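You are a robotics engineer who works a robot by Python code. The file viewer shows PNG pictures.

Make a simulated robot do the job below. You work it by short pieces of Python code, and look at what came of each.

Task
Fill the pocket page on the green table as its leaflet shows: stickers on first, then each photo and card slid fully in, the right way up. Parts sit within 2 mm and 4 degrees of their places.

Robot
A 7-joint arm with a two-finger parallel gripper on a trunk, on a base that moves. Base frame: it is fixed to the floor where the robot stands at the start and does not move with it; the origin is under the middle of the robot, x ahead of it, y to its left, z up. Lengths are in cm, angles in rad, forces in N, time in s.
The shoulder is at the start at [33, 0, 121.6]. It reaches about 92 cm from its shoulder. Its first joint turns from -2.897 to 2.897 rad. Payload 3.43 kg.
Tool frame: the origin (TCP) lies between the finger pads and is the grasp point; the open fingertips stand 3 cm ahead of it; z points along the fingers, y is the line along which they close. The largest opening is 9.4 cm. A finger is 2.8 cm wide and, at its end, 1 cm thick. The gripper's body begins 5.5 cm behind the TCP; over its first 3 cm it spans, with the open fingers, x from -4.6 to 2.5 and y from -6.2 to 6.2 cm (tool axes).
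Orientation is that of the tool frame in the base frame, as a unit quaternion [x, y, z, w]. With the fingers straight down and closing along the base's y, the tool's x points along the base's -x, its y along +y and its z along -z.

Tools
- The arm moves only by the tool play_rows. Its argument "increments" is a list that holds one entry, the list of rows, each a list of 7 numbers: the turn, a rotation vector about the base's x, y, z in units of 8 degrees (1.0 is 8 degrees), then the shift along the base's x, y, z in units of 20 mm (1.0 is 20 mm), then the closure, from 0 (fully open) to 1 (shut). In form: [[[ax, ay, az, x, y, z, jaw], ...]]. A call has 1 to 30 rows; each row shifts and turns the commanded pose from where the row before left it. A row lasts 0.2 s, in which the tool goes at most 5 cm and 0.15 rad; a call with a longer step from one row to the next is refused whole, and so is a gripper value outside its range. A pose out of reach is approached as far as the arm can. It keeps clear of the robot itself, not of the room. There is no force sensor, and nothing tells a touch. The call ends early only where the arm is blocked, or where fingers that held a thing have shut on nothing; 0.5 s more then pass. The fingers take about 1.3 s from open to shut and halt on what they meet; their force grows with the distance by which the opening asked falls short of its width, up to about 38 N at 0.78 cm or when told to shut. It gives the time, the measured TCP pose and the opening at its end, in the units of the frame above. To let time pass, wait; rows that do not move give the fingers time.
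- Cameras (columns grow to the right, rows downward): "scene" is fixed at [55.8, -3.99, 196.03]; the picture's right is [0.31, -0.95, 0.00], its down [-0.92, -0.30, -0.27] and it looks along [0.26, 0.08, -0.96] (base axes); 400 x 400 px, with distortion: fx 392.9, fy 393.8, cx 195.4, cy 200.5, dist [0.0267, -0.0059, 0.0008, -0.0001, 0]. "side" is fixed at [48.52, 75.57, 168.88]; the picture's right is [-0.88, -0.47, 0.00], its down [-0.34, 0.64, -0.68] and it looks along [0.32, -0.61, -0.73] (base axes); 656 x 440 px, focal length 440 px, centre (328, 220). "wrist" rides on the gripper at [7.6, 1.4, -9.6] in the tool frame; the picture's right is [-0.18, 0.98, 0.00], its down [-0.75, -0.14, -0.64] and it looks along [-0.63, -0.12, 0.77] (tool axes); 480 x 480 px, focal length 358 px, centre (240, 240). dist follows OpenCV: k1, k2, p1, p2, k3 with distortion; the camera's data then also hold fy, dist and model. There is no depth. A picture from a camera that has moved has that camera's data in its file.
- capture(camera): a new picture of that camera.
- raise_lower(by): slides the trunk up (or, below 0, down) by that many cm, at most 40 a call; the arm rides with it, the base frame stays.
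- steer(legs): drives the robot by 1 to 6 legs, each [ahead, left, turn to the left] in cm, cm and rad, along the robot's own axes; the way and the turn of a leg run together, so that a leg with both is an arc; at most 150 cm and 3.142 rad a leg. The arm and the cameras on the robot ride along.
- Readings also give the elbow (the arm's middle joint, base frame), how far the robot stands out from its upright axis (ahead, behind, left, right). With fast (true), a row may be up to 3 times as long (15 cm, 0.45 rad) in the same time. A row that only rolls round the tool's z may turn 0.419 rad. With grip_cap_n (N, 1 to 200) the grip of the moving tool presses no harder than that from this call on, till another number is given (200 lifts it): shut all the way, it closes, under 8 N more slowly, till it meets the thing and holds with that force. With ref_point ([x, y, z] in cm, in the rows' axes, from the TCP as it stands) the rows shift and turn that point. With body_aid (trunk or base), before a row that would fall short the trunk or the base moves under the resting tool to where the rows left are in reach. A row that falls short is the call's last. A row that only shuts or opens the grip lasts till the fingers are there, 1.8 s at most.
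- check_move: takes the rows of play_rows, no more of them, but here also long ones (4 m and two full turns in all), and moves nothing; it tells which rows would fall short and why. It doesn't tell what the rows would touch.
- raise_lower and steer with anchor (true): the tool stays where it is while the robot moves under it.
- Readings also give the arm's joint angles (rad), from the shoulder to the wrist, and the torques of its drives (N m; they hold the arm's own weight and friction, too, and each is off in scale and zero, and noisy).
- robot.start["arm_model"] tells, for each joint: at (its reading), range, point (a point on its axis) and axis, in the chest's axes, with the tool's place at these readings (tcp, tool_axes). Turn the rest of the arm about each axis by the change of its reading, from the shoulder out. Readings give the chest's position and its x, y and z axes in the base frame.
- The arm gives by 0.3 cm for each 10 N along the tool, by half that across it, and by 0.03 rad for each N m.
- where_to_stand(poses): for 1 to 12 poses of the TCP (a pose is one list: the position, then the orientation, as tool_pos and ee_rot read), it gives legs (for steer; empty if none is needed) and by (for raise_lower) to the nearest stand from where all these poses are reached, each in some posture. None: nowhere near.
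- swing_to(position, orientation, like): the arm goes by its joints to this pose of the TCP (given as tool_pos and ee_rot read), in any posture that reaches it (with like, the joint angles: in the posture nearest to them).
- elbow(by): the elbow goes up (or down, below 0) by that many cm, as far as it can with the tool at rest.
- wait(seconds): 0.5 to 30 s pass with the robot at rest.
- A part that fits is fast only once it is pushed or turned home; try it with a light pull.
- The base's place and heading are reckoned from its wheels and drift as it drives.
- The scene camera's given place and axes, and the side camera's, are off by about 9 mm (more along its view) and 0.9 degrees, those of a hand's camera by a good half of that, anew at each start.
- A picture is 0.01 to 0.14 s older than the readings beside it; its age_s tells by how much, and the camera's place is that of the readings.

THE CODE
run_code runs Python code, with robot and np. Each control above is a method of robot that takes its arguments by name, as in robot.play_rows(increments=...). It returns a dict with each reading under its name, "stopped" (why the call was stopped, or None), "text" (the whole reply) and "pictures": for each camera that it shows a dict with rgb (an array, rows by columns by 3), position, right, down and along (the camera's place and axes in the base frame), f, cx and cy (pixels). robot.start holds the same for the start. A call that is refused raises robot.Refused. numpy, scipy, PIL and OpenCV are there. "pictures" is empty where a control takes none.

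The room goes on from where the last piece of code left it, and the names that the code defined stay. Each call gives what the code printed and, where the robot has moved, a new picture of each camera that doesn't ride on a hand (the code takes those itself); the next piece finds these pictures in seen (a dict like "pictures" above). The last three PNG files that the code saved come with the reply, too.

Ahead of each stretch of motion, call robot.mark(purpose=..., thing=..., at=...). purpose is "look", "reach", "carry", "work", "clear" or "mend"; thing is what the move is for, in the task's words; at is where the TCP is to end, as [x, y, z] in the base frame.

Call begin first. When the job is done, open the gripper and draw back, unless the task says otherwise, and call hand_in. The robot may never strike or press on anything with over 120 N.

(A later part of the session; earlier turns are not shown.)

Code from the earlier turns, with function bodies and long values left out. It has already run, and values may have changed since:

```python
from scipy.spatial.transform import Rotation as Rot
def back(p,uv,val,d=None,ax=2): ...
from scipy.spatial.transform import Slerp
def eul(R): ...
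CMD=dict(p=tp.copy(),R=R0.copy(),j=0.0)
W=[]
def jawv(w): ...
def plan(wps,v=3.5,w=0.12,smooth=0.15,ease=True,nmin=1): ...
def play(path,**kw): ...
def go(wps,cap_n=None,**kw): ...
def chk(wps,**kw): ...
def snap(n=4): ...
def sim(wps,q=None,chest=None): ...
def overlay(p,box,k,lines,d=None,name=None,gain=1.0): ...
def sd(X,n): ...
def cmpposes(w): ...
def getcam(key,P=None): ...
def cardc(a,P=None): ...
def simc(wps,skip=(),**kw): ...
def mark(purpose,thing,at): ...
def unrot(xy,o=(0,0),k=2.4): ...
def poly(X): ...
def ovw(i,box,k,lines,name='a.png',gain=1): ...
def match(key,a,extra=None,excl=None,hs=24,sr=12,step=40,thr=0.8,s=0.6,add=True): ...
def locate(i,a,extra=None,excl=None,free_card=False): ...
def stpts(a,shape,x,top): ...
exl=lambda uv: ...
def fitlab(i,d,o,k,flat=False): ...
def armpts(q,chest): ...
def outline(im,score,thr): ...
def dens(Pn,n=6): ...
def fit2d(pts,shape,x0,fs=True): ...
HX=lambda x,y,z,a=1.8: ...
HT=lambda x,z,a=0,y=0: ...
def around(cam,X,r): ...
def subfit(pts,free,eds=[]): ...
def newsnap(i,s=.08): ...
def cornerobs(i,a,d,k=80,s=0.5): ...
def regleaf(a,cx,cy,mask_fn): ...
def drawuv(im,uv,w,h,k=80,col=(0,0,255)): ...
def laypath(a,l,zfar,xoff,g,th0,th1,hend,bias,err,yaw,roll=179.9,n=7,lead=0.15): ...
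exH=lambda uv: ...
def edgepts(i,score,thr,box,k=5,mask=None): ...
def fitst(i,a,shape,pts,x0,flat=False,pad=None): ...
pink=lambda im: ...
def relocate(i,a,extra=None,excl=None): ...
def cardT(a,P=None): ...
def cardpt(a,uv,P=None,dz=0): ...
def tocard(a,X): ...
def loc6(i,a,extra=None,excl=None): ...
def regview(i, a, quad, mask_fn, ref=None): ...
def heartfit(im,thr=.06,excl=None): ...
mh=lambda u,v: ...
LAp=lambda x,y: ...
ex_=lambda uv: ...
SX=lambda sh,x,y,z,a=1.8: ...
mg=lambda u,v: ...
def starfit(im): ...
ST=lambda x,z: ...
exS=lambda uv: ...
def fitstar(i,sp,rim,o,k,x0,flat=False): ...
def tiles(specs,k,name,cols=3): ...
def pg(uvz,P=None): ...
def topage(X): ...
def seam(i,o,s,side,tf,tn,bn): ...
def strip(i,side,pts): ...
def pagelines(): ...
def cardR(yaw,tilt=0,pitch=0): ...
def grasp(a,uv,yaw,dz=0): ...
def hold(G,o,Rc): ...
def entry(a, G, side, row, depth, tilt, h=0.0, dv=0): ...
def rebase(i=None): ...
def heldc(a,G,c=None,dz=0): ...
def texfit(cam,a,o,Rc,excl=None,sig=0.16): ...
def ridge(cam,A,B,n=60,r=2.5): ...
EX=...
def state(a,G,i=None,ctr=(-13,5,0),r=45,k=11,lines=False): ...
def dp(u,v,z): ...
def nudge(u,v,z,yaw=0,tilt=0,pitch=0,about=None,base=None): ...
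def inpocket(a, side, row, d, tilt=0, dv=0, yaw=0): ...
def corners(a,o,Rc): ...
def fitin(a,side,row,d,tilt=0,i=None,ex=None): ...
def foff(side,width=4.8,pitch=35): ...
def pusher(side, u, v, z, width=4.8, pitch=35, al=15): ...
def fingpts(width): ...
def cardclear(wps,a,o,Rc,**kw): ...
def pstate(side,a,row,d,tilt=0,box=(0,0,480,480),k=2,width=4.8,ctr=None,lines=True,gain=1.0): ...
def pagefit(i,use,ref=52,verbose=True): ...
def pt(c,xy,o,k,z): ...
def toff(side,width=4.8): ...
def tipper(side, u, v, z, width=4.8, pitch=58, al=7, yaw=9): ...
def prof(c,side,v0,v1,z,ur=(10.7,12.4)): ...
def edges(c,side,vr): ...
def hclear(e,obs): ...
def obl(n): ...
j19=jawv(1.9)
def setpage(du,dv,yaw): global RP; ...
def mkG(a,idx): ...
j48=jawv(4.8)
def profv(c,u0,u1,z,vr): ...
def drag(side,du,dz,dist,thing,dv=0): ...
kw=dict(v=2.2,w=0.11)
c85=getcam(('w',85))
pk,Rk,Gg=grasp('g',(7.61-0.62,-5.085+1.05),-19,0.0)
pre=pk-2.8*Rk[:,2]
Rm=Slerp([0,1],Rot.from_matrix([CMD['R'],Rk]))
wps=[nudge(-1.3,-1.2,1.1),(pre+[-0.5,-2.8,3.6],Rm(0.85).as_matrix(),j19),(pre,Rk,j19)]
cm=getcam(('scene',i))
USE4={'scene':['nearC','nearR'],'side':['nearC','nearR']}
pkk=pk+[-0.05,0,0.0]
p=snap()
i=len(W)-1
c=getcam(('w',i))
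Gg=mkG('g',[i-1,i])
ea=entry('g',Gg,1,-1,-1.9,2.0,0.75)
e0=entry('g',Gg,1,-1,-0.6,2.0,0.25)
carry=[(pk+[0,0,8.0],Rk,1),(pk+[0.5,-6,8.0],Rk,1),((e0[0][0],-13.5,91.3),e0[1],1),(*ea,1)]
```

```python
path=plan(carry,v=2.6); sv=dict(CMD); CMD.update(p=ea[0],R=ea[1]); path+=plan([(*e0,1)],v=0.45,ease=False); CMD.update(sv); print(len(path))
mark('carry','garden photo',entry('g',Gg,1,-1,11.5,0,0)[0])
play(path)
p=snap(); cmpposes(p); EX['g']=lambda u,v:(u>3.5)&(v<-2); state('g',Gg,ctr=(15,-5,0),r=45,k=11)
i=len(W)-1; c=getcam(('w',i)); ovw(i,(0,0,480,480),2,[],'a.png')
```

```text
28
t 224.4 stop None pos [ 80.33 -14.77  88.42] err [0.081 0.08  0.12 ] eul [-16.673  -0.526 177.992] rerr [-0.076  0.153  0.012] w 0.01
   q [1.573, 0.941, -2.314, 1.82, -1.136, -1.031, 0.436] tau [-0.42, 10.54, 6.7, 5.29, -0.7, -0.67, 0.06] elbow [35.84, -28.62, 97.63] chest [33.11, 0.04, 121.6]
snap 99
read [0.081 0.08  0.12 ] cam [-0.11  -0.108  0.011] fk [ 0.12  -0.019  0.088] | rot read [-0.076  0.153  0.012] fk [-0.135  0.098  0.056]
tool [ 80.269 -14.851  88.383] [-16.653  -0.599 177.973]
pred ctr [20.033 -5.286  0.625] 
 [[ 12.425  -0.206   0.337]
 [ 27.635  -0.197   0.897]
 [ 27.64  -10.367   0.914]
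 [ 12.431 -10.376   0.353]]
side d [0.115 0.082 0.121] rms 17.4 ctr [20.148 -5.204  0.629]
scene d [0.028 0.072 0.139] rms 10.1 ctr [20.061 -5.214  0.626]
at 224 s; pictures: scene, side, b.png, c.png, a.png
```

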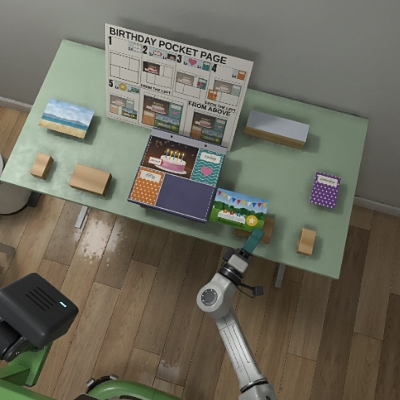

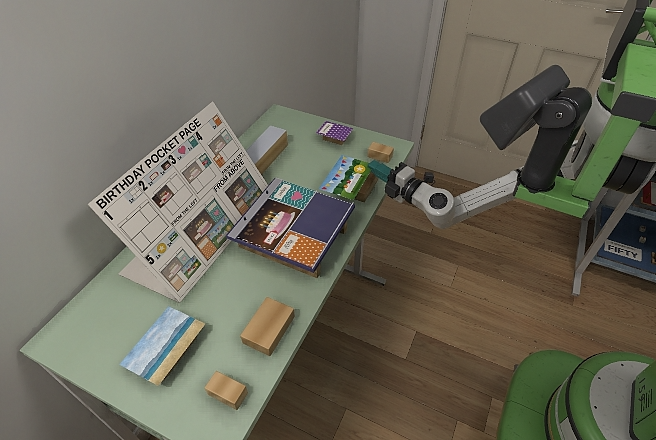

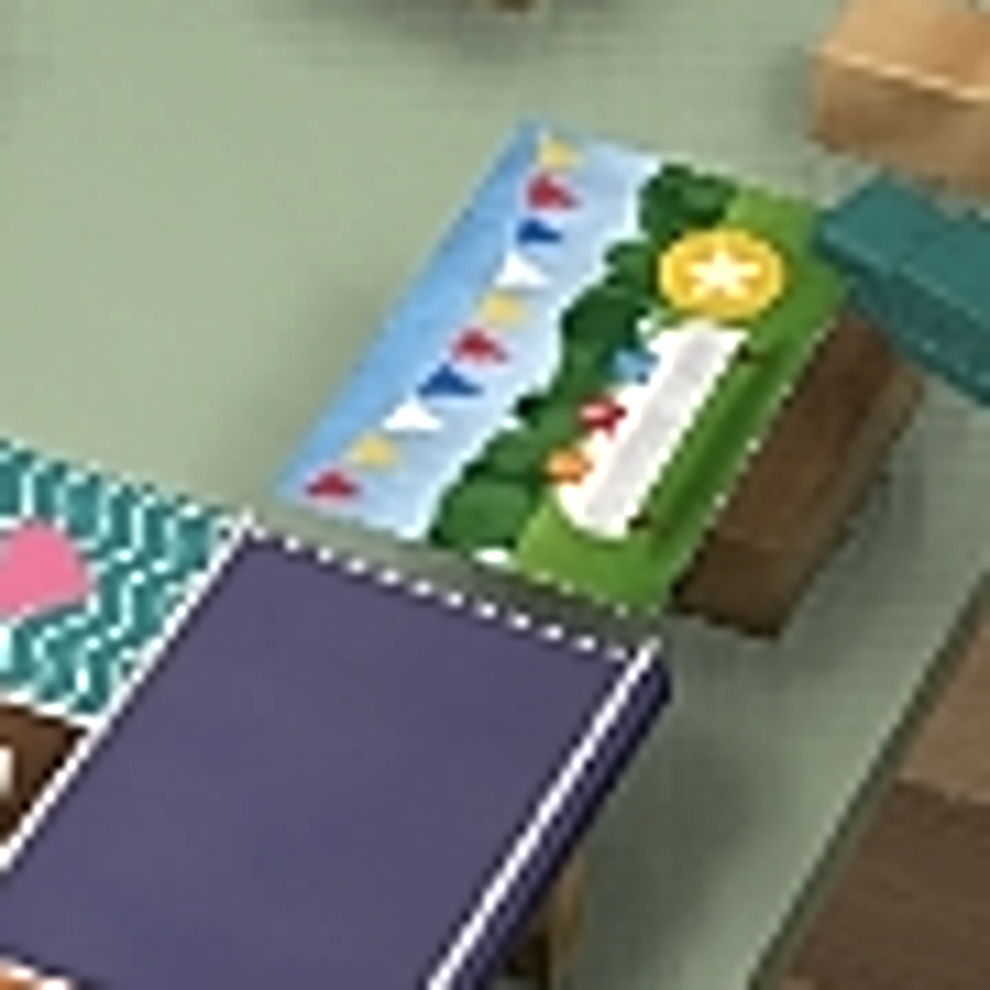

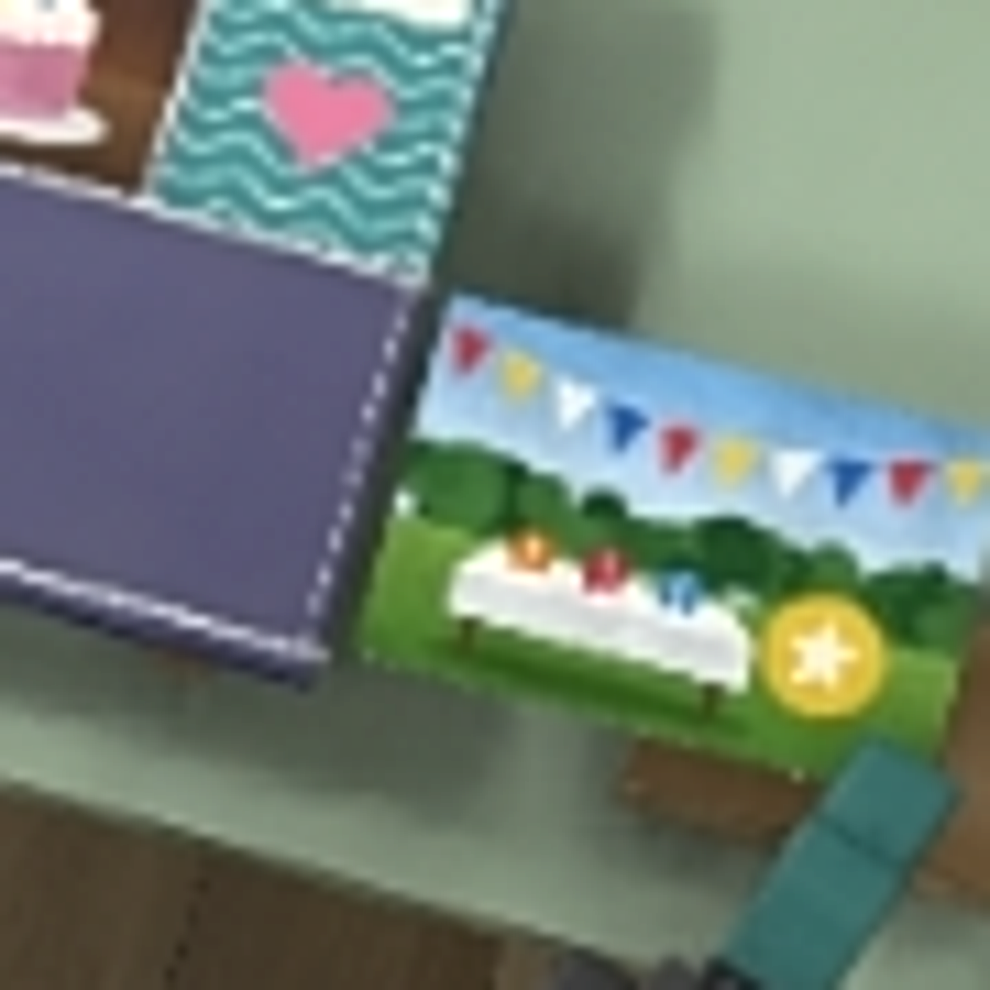

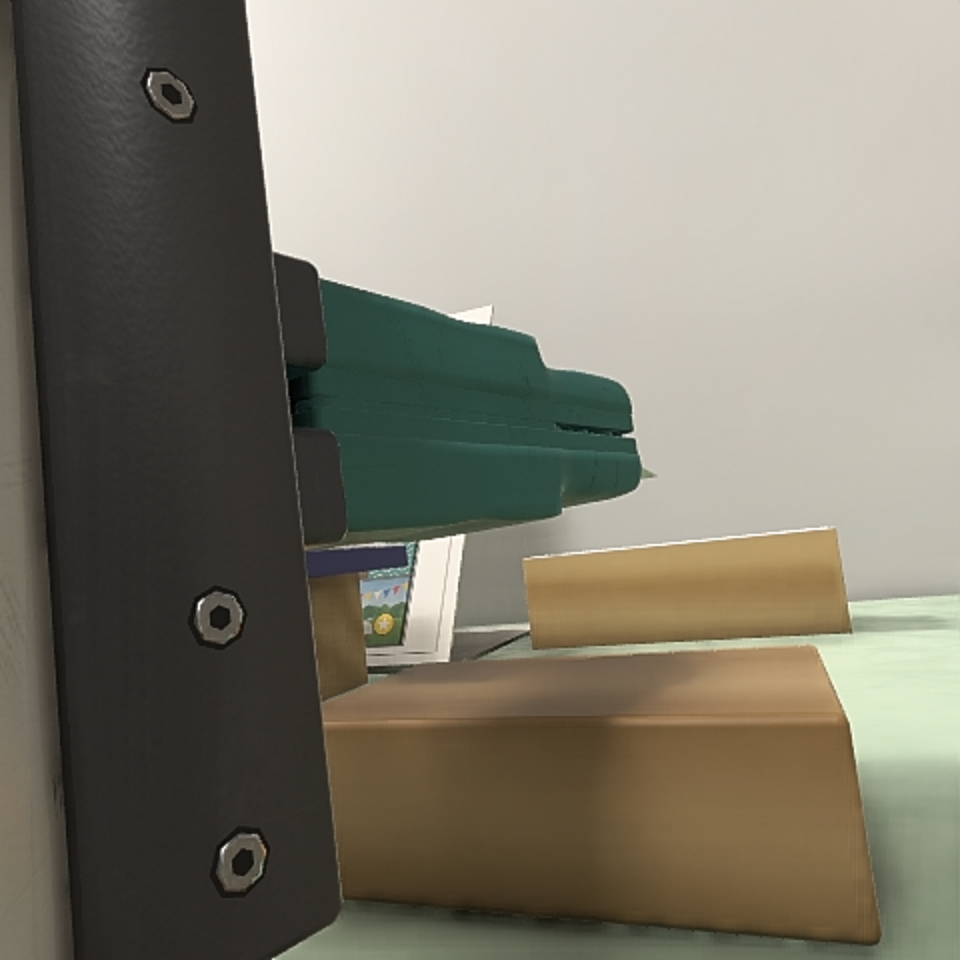

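```python
w1=nudge(-0.45,-0.02,-0.17); w2=nudge(-0.42,0,-0.04,base=w1)
go([w1,w2],v=0.22,smooth=0.05)
p=snap(); cmpposes(p); state('g',Gg,ctr=(12,-5,0),r=30,k=16); fitin('o',-1,-1,7.9,0)
i=len(W)-1; ovw(i,(140,250,240,310),10,[([tuple(pg([(11.72,v,-0.04) for v in (0,13.2)])),tuple(pg([(11.72,v,-1.15) for v in (0,13.2)]))],(255,0,0))],'a.png',1.4)
```

```text
t 226.0 stop None pos [ 80.33 -14.02  88.19] err [ 0.136 -0.039  0.1  ] eul [-16.673  -0.526 177.992] rerr [-0.076  0.153  0.012] w 0.01
   q [1.562, 0.923, -2.318, 1.819, -1.14, -1.044, 0.424] tau [-0.58, 10.47, 6.75, 5.05, -0.66, -0.67, 0.04] elbow [36.02, -27.78, 97.21] chest [33.11, 0.04, 121.6]
snap 100
read [ 0.136 -0.039  0.1  ] cam [ 0.025 -0.097 -0.069] fk [0.184 0.134 0.033] | rot read [-0.076  0.153  0.012] fk [-0.053  0.049  0.203]
tool [ 80.297 -13.965  88.123] [-16.616  -0.598 178.02 ]
pred ctr [19.144 -5.226  0.372] 
 [[ 11.533  -0.151   0.09 ]
 [ 26.743  -0.132   0.639]
 [ 26.755 -10.302   0.653]
 [ 11.545 -10.321   0.104]]
side d [0.05  0.032 0.144] rms 16.8 ctr [19.194 -5.194  0.373]
scene d [0.004 0.06  0.143] rms 10.1 ctr [19.148 -5.166  0.372]
side depth 7.882 dv 0.022 yaw 0.43 rms 15.9
scene depth 7.909 dv 0.026 yaw 0.37 rms 6.4
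at 226 s; pictures: scene, side, b.png, c.png, a.png
```

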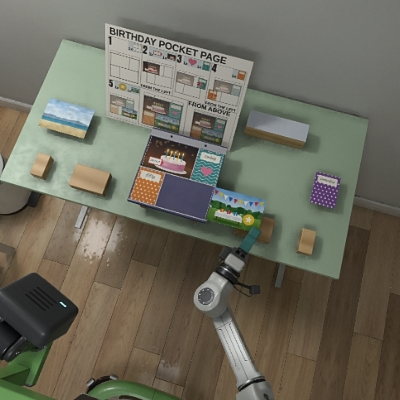

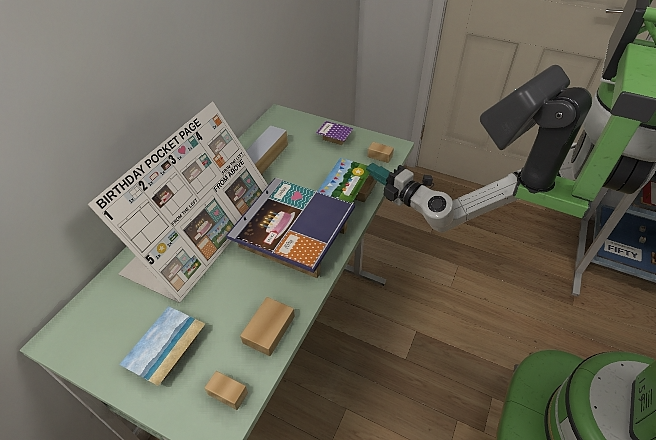

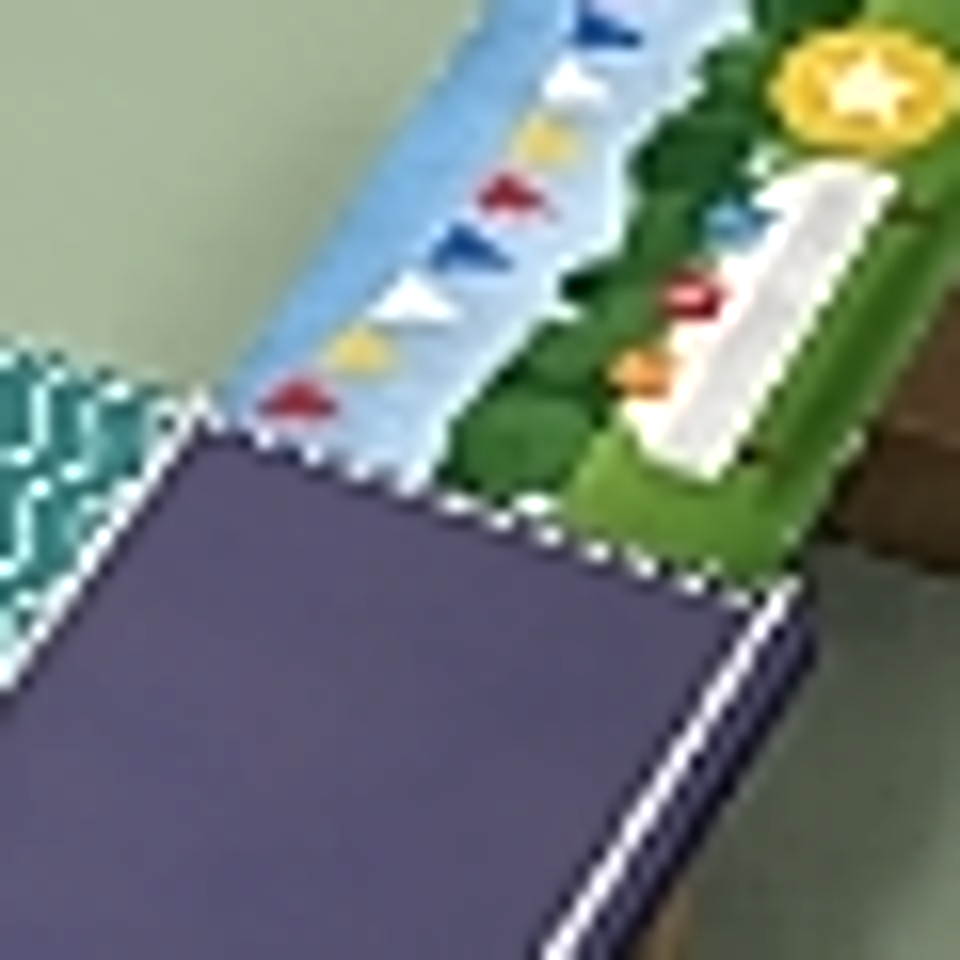

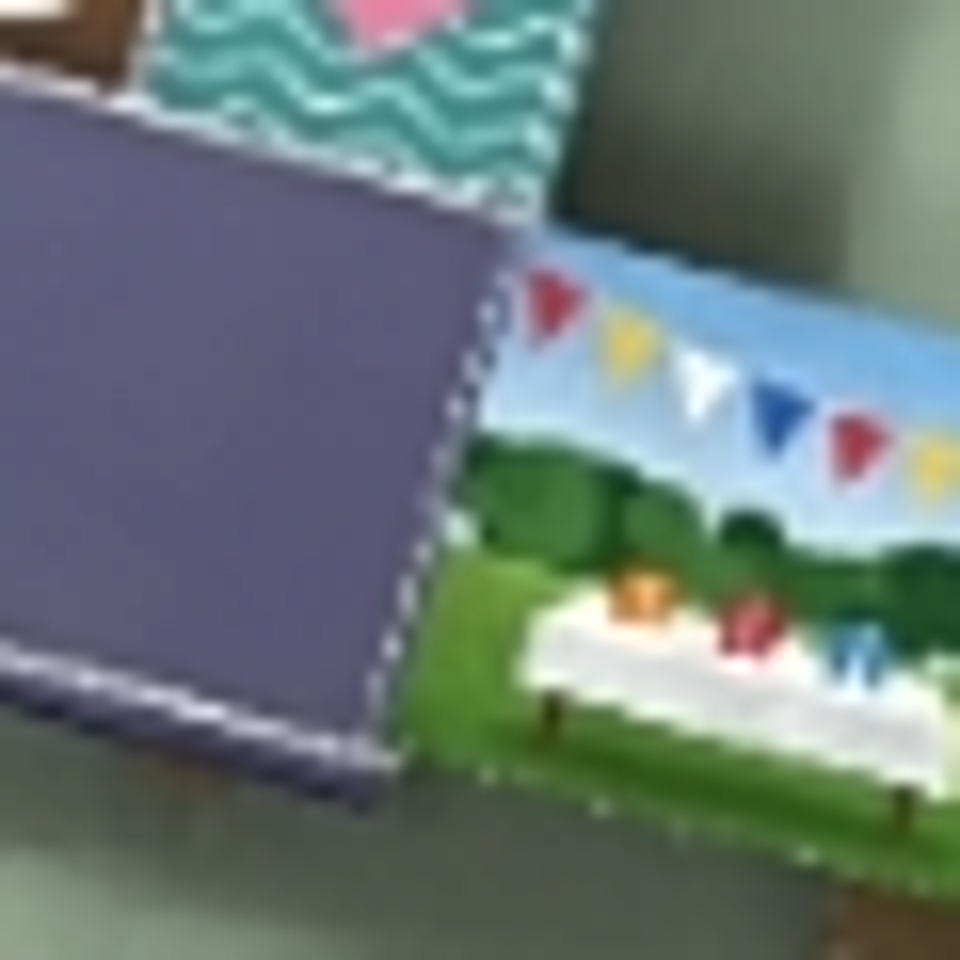

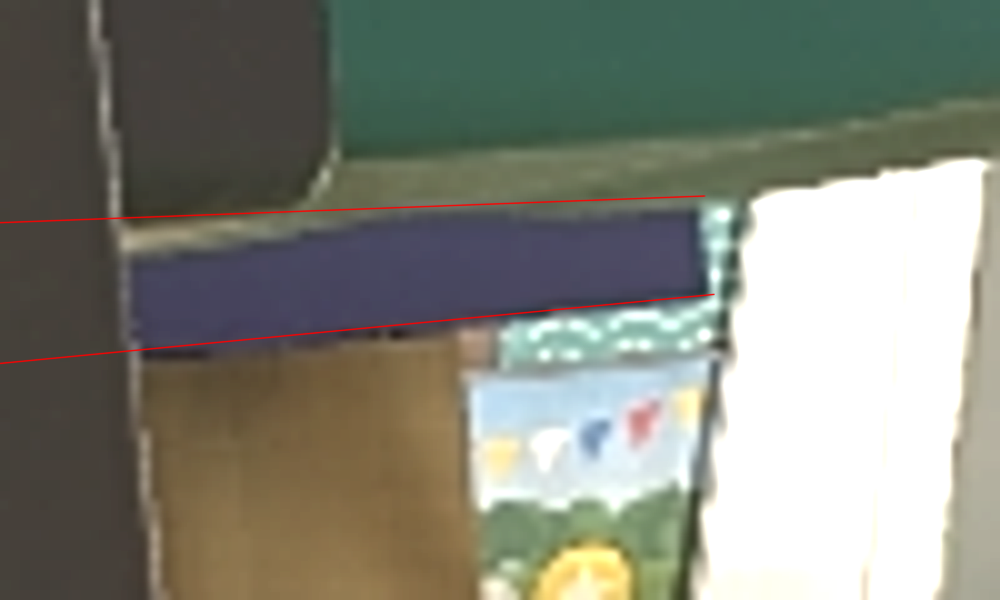

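```python
w1=nudge(-0.1,-0.07,-0.10); w2=nudge(-0.9,-0.02,0,base=w1)
go([w1,w2],v=0.18,smooth=0.03)
p=snap(); cmpposes(p); state('g',Gg,ctr=(12,-5,0),r=30,k=16); fitin('o',-1,-1,7.9,0)
i=len(W)-1; ovw(i,(140,250,240,310),10,[([tuple(pg([(11.72,v,-0.04) for v in (0,13.2)])),tuple(pg([(11.72,v,-1.15) for v in (0,13.2)]))],(255,0,0))],'a.png',1.4)
```

```text
t 227.9 stop None pos [ 80.1  -12.92  88.02] err [0.036 0.066 0.03 ] eul [-16.609  -0.54  178.284] rerr [0.2   0.056 0.079] w 0.01
   q [1.555, 0.906, -2.323, 1.824, -1.141, -1.059, 0.407] tau [-0.25, 10.22, 7.28, 5.31, -0.78, -0.47, 0.1] elbow [36.08, -27.67, 96.78] chest [33.11, 0.04, 121.6]
snap 101
read [0.036 0.066 0.03 ] cam [-0.062 -0.035 -0.008] fk [0.203 0.088 0.003] | rot read [0.2   0.056 0.079] fk [0.043 0.044 0.182]
tool [ 80.112 -12.93   88.003] [-16.564  -0.595 178.179]
pred ctr [18.095 -5.375  0.274] 
 [[ 10.478  -0.307   0.017]
 [ 25.69   -0.274   0.526]
 [ 25.712 -10.444   0.531]
 [ 10.5   -10.477   0.022]]
side d [0.107 0.1   0.022] rms 18.6 ctr [18.202 -5.275  0.278]
scene d [0.102 0.113 0.114] rms 10.4 ctr [18.197 -5.262  0.277]
side depth 7.851 dv 0.023 yaw 0.35 rms 15.8
scene depth 7.887 dv 0.03 yaw 0.26 rms 6.4
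at 228 s; pictures: scene, side, b.png, c.png, a.png
```

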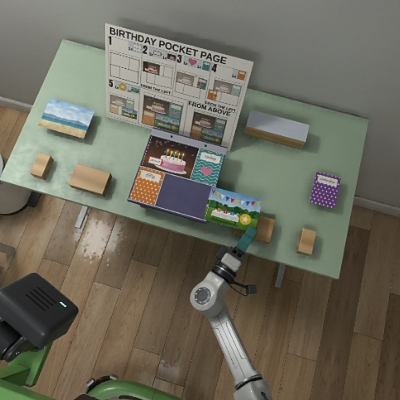

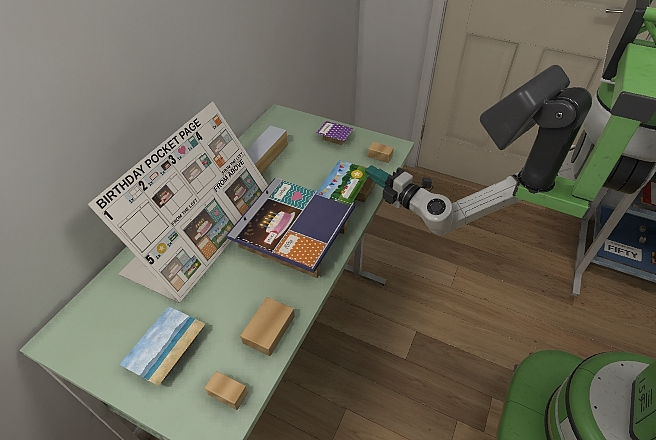

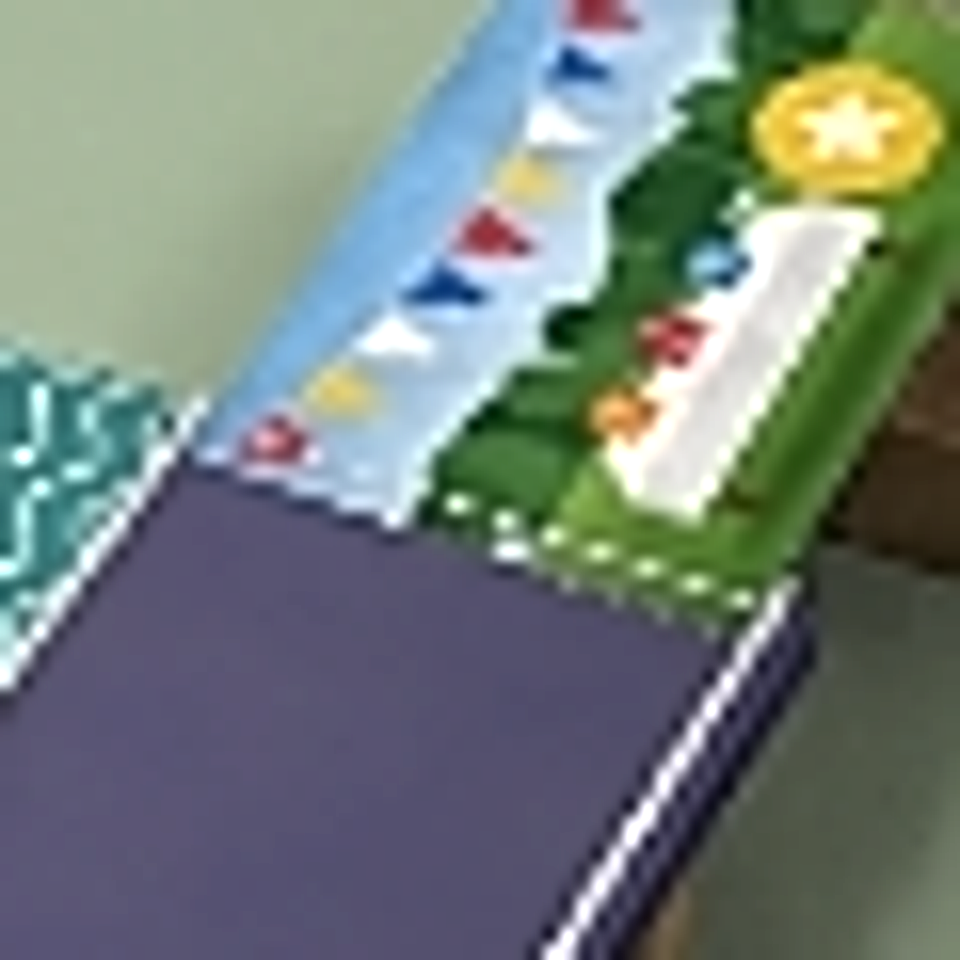

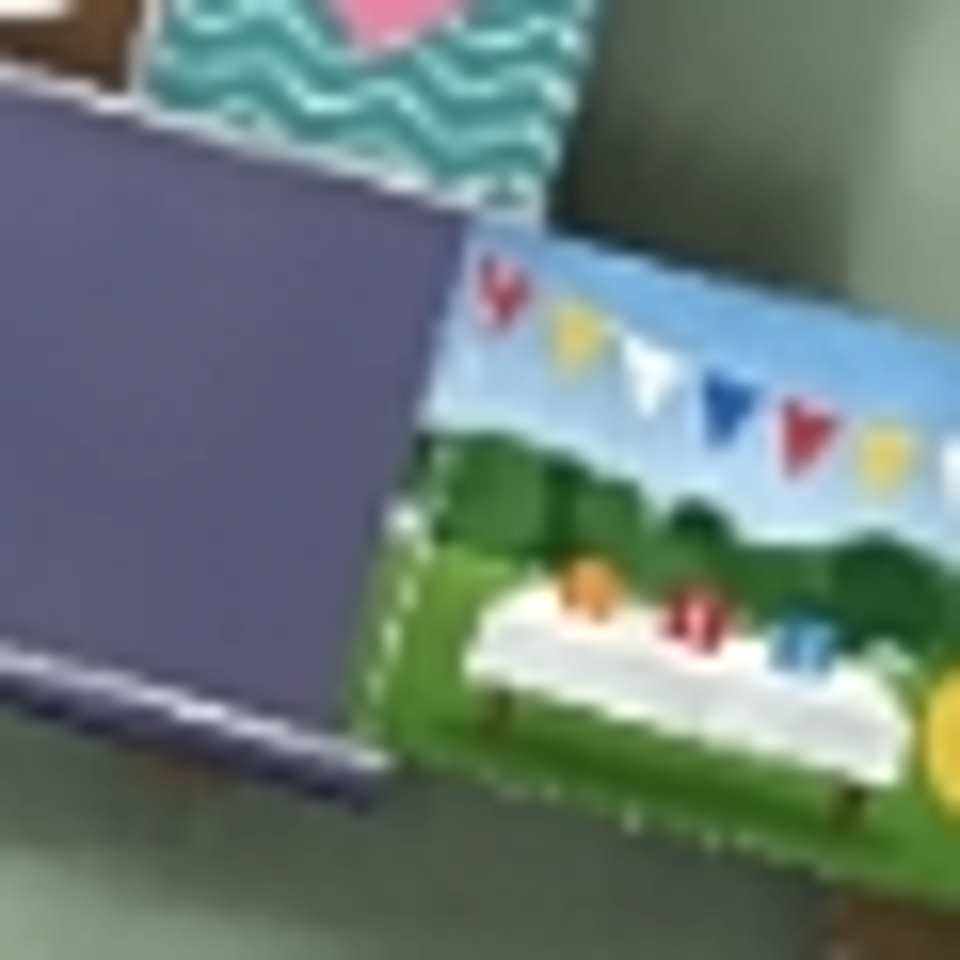

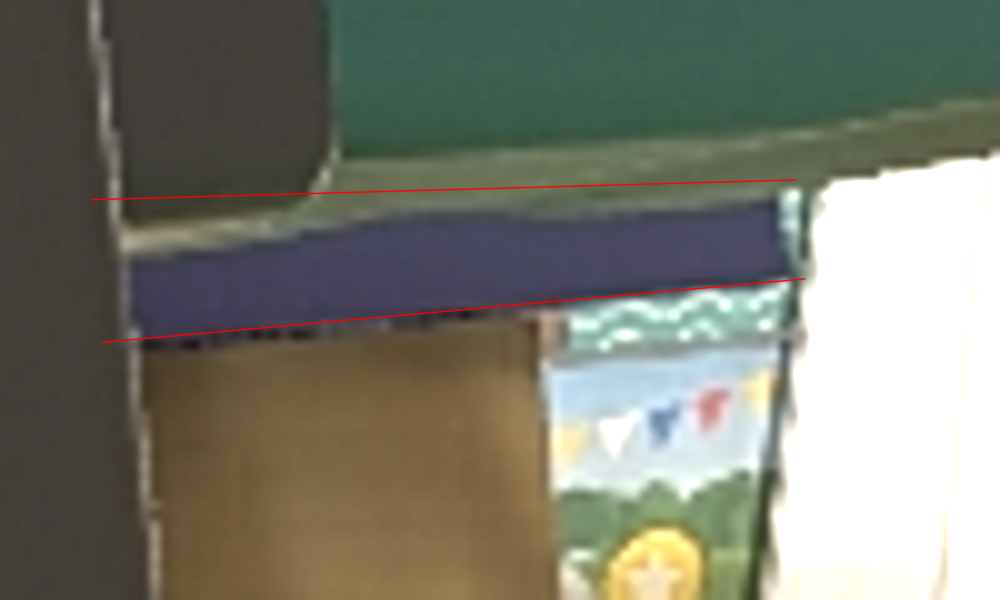

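```python
w1=nudge(-1.8,-0.01,0.04,tilt=1.75,yaw=-0.2,about=pg((10.6,-5.3,0))[0]); w2=nudge(-3.7,0,0.0,base=w1)
go([w1,w2],v=0.55,smooth=0.05)
p=snap(); cmpposes(p); state('g',Gg,ctr=(10,-5,0),r=45,k=11); fitin('o',-1,-1,7.9,0); fitin('t',1,1,7.9,0); fitin('c',-1,1,15.54,0)
i=len(W)-1; ovw(i,(140,200,340,320),5,[],'a.png',1.4)
```

```text
t 230.8 stop None pos [79.83 -7.39 87.72] err [0.044 0.085 0.107] eul [-16.844   0.208 179.448] rerr [-0.218  0.368  0.052] w 0.01
   q [1.503, 0.805, -2.335, 1.855, -1.131, -1.141, 0.305] tau [-0.71, 7.85, 6.08, 5.86, -0.82, -0.47, 0.03] elbow [37.58, -24.61, 93.79] chest [33.11, 0.04, 121.6]
snap 102
read [0.044 0.085 0.107] cam [-0.027 -0.042  0.089] fk [0.051 0.085 0.149] | rot read [-0.218  0.368  0.052] fk [-0.378  0.319  0.208]
tool [79.797 -7.413 87.735] [-16.755   0.157 179.393]
pred ctr [12.589 -5.451  0.116] 
 [[  4.985  -0.359   0.016]
 [ 20.204  -0.374   0.155]
 [ 20.194 -10.544   0.216]
 [  4.975 -10.529   0.077]]
side d [ 0.02  -0.009  0.079] rms 17.5 ctr [12.609 -5.46   0.116]
scene d [0.031 0.004 0.171] rms 10.3 ctr [12.62  -5.447  0.116]
side depth 7.619 dv 0.145 yaw -0.65 rms 15.5
scene depth 7.642 dv 0.143 yaw -0.55 rms 6.4
side depth 7.955 dv -0.141 yaw 0.1 rms 23.0
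scene depth 7.922 dv -0.117 yaw 0.02 rms 8.3
side depth 15.389 dv -0.036 yaw -0.8 rms 14.3
scene depth 15.436 dv -0.017 yaw -0.68 rms 7.7
at 231 s; pictures: scene, side, b.png, c.png, a.png
```

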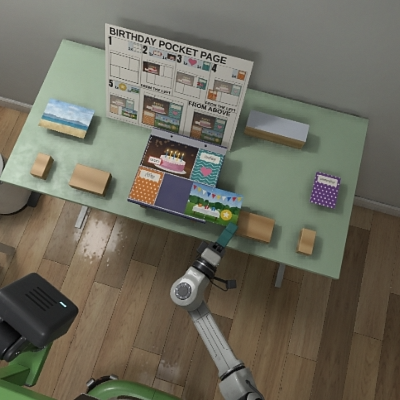

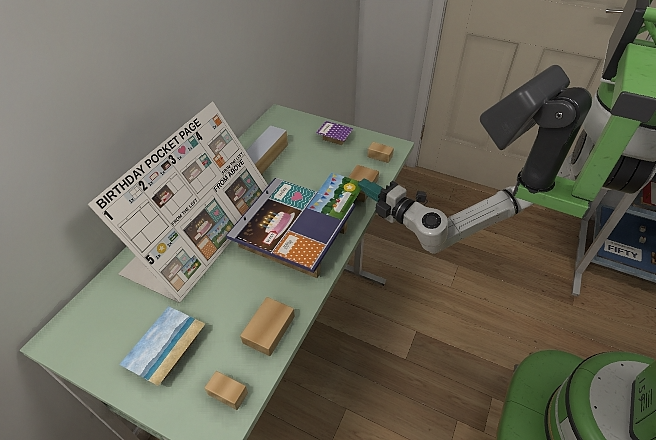

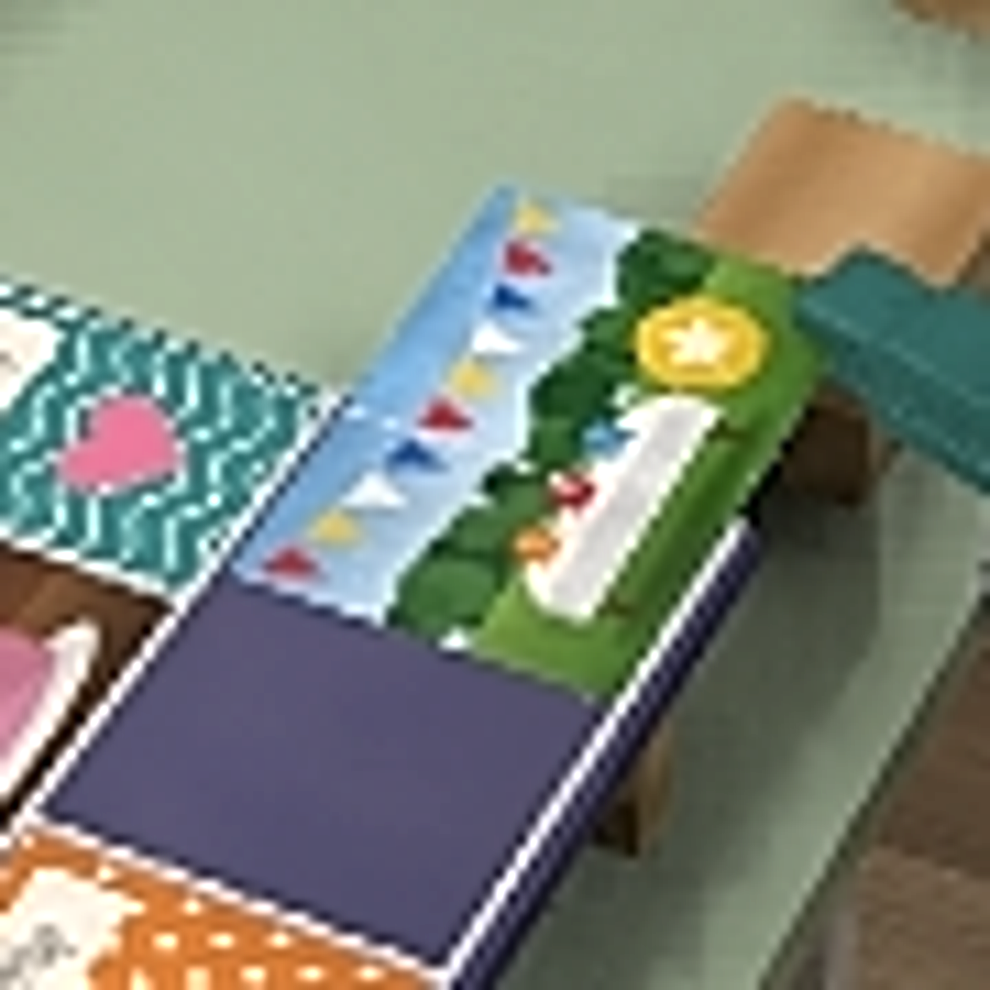

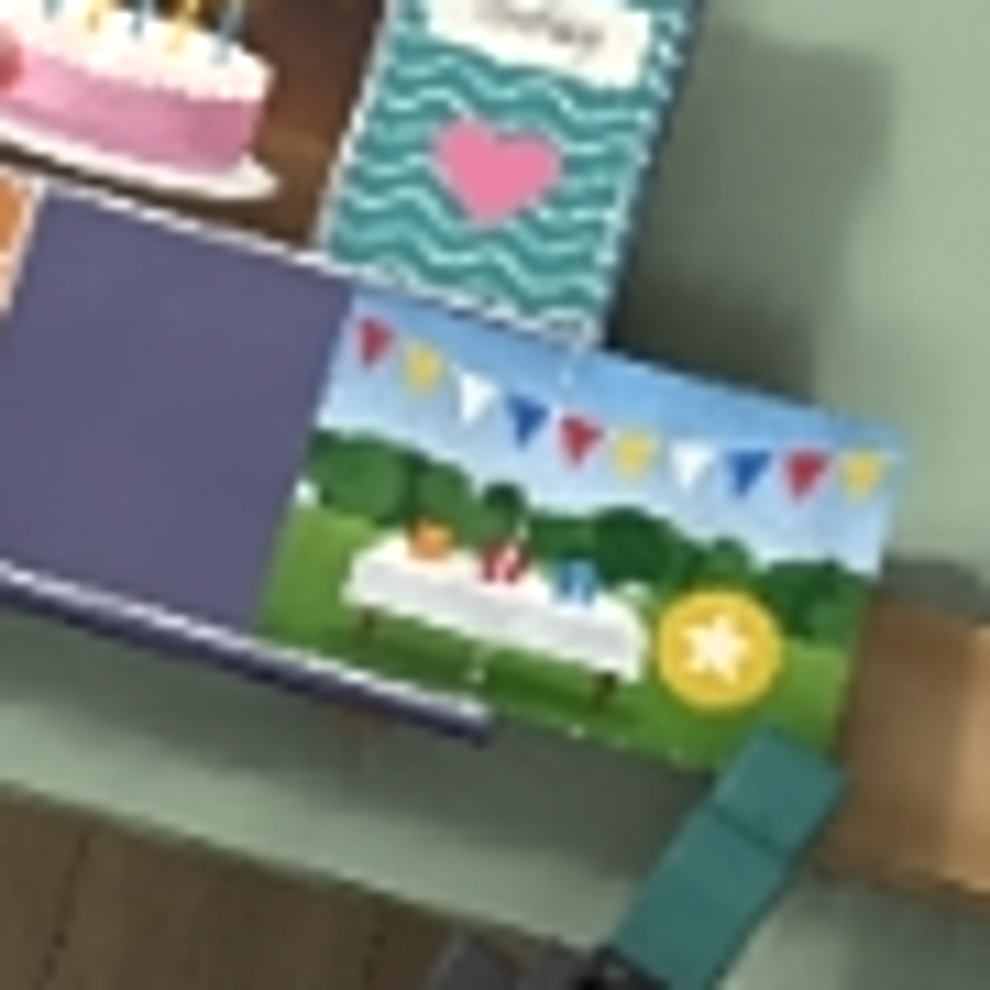

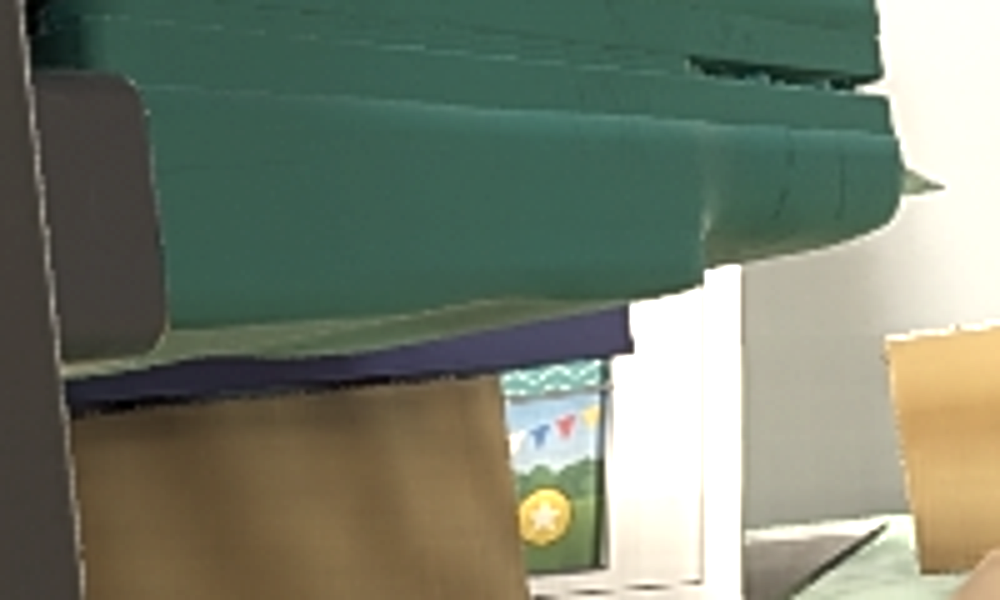

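```python
setpage(-0.057,-0.015,-0.5)
fitin('o',-1,-1,7.9,0); fitin('t',1,1,7.9,0); fitin('c',-1,1,15.54,0); fitin('g',1,-1,6.7,0,ex=lambda u,v,k:(u>3.5)&(v<-2))
w1=nudge(-1.5,0.02,0.0,tilt=0.35,yaw=-0.85,pitch=-0.22,about=pg((9,-5.3,0))[0]); w2=nudge(-3.3,0.04,0.0,base=w1)
F=topage(w2[0]+fingpts(4.8*0)@w2[1].T); print('finger min u by board',F[F[:,1]>-11.4,0].min())
go([w1,w2],v=0.55,smooth=0.05)
p=snap(); cmpposes(p); state('g',Gg,ctr=(8,-5,0),r=45,k=11); fitin('o',-1,-1,7.9,0); fitin('t',1,1,7.9,0); fitin('c',-1,1,15.54,0)
i=len(W)-1; ovw(i,(140,200,340,320),5,[],'a.png',1.4)
```

```text
side depth 7.884 dv 0.027 yaw 0.42 rms 15.4
scene depth 7.914 dv 0.025 yaw 0.42 rms 6.2
side depth 7.854 dv -0.005 yaw 1.09 rms 22.5
scene depth 7.824 dv 0.016 yaw 0.98 rms 8.3
side depth 15.492 dv -0.093 yaw 0.14 rms 14.3
scene depth 15.541 dv -0.07 yaw 0.24 rms 7.7
side depth 6.498 dv 0.089 yaw 1.02 rms 16.2
scene depth 6.538 dv 0.092 yaw 1.13 rms 9.6
finger min u by board 12.995819761435197
t 233.3 stop None pos [79.71 -2.45 87.52] err [ 0.131  0.128 -0.005] eul [ -17.492    0.357 -179.939] rerr [0.064 0.544 0.254] w 0.01
   q [1.431, 0.7, -2.318, 1.848, -1.141, -1.216, 0.227] tau [-0.37, 6.78, 5.32, 6.14, -1.06, -0.37, 0.03] elbow [38.49, -21.23, 91.49] chest [33.11, 0.04, 121.6]
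snap 103
read [ 0.131  0.128 -0.005] cam [0.119 0.097 0.033] fk [0.155 0.061 0.105] | rot read [0.064 0.544 0.254] fk [0.051 0.469 0.288]
tool [79.705 -2.471 87.581] [ -17.509    0.301 -179.909]
pred ctr [ 8.012 -5.129  0.048] 
 [[  0.393  -0.058   0.05 ]
 [ 15.613  -0.03    0.001]
 [ 15.632 -10.2     0.046]
 [  0.412 -10.228   0.095]]
side d [ 0.042 -0.014  0.192] rms 17.0 ctr [ 8.054 -5.143  0.048]
scene d [0.03  0.002 0.365] rms 9.9 ctr [ 8.042 -5.127  0.048]
side depth 7.878 dv 0.021 yaw 0.55 rms 15.3
scene depth 7.908 dv 0.019 yaw 0.53 rms 6.2
side depth 7.887 dv 0.024 yaw 1.27 rms 22.6
scene depth 7.856 dv 0.041 yaw 1.09 rms 8.0
side depth 15.463 dv -0.091 yaw 0.28 rms 14.5
scene depth 15.517 dv -0.069 yaw 0.37 rms 7.8
at 233 s; pictures: scene, side, b.png, c.png, a.png
```

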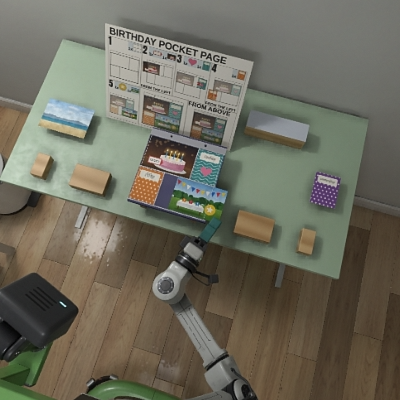

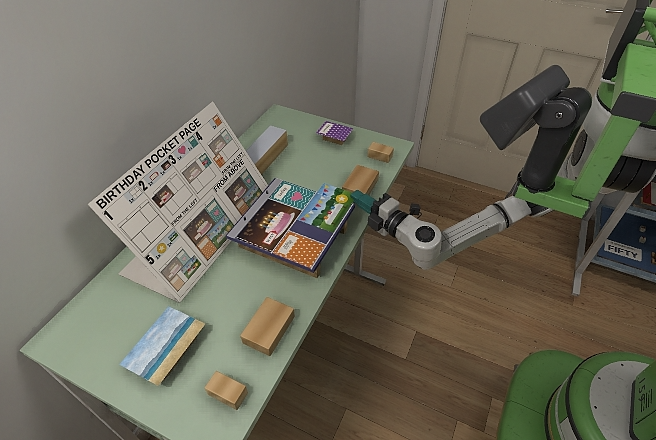

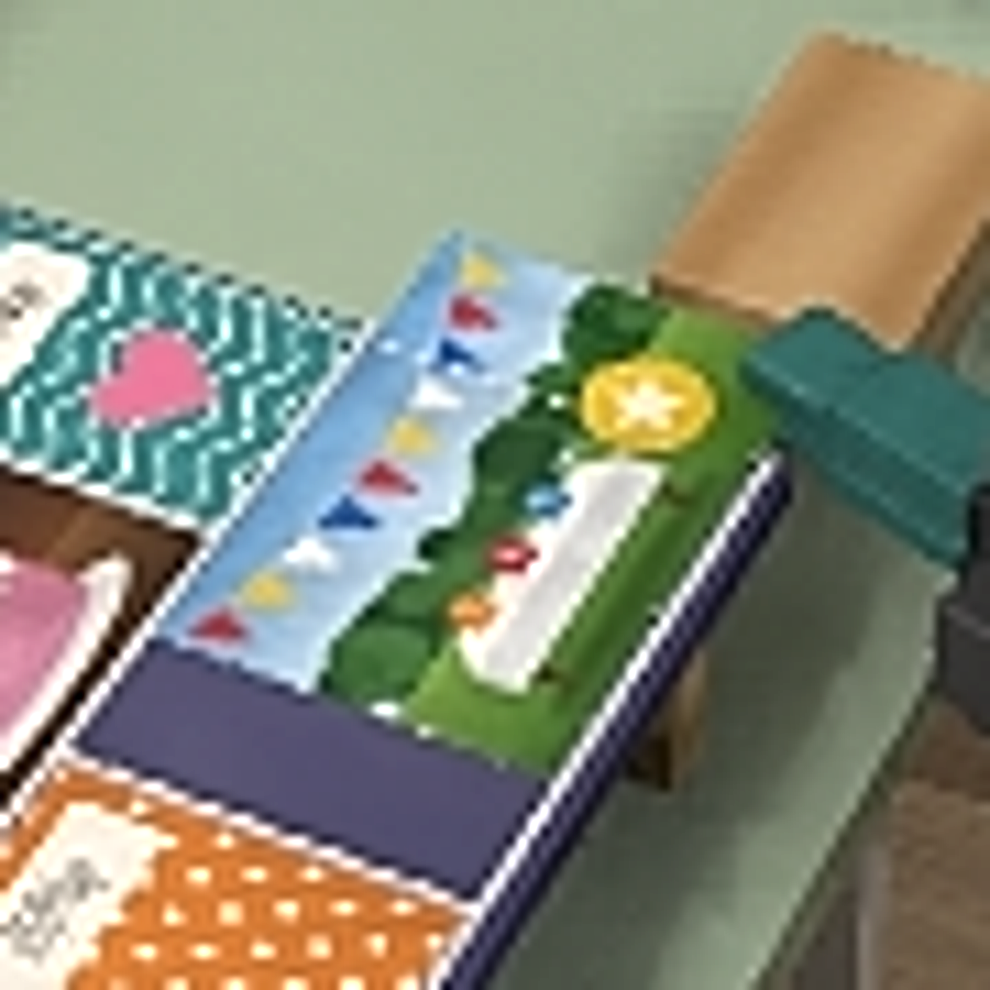

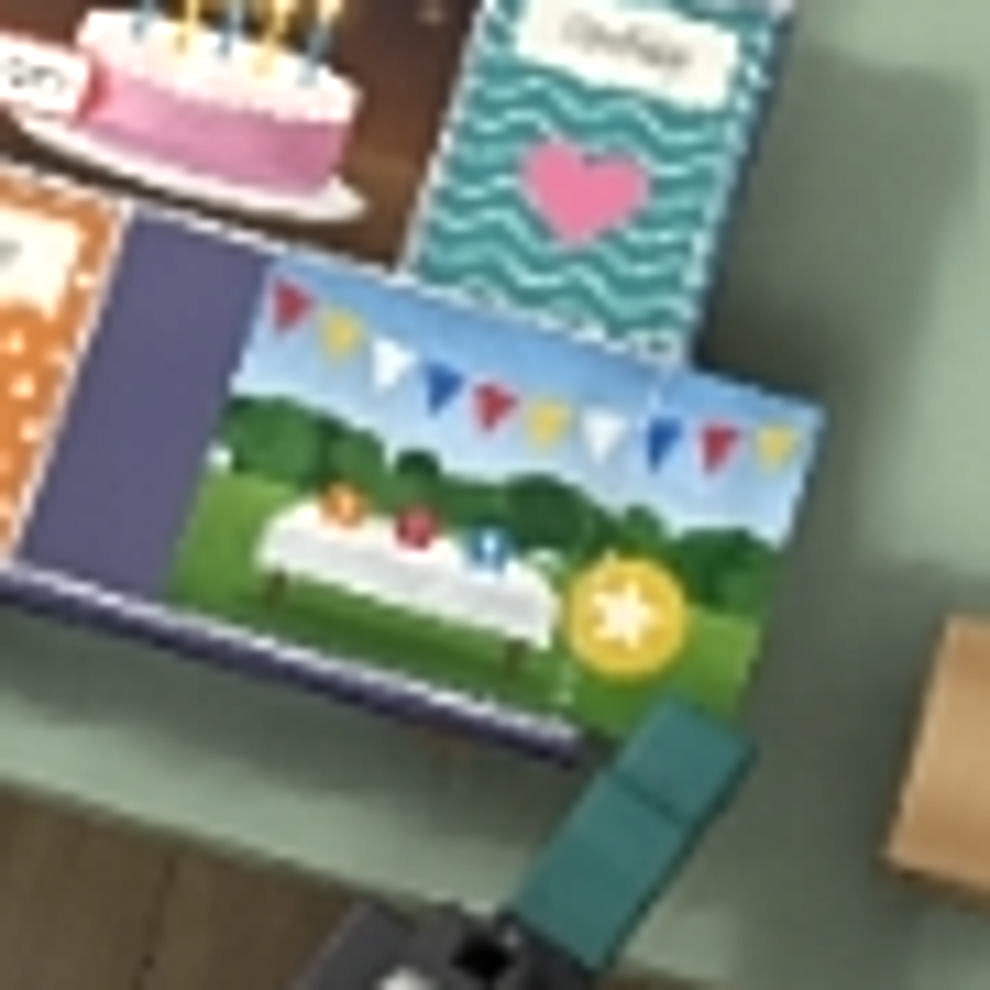

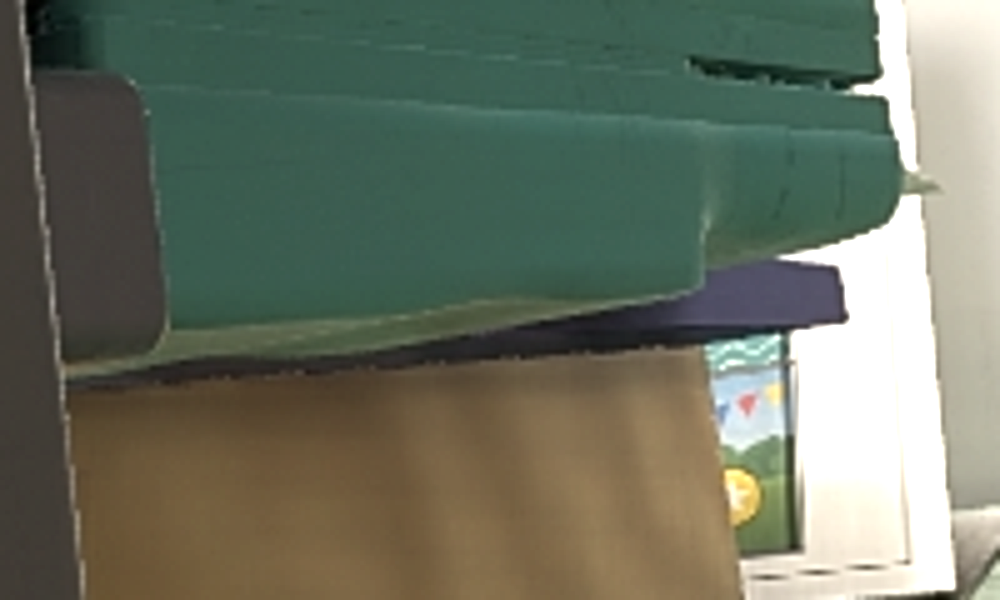

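```python
setpage(-0.075,0.003,-0.37)
s0=pusher(1,16.25,-4.05,-1.2,al=-2)
sv=dict(CMD); CMD['j']=jawv(2.0)
w1=nudge(1.2,-0.4,0.5)[:2]+(jawv(3.9),); w2=nudge(2.4,-0.2,0.7,base=w1)[:2]+(j48,)
wps=[w1,w2,s0]; kw=dict(v=1.4,w=0.11,smooth=0.06)
simc(wps,**kw); cardclear(wps,'g',*inpocket('g',1,-1,11.4,0),**kw)
cl=[min(round(float(sd(p_+fingpts(9.4*(1-j))@R_.T,n).min()),1) for p_,R_,j in plan(wps,**kw)) for n in ('page','cake','table')]; print(cl)
CMD.update(sv); print(chk(wps+[pusher(1,12,-4.05,-1.1,al=-2),tipper(1,11.8,-5.3,0.5)]))
```

```text
rows 12 qend [ 1.24  1.17 -2.06  2.08  0.02 -0.95 -0.17] margin 0.22 [(3.2, ('box', 'page')), (3.6, ('body', 'page')), (3.7, ('body', 'table')), (5.5, ('box', 'table')), (5.8, ('body', 'cake'))]
[1.16, 1.48, 1.39, 1.71, 1.45, 0.97, 0.54, 0.41, 0.39, 0.52, 0.61, 0.62]
[1.4, 1.8, 4.4]
every row is in reach
at 233 s; pictures: scene, side
```

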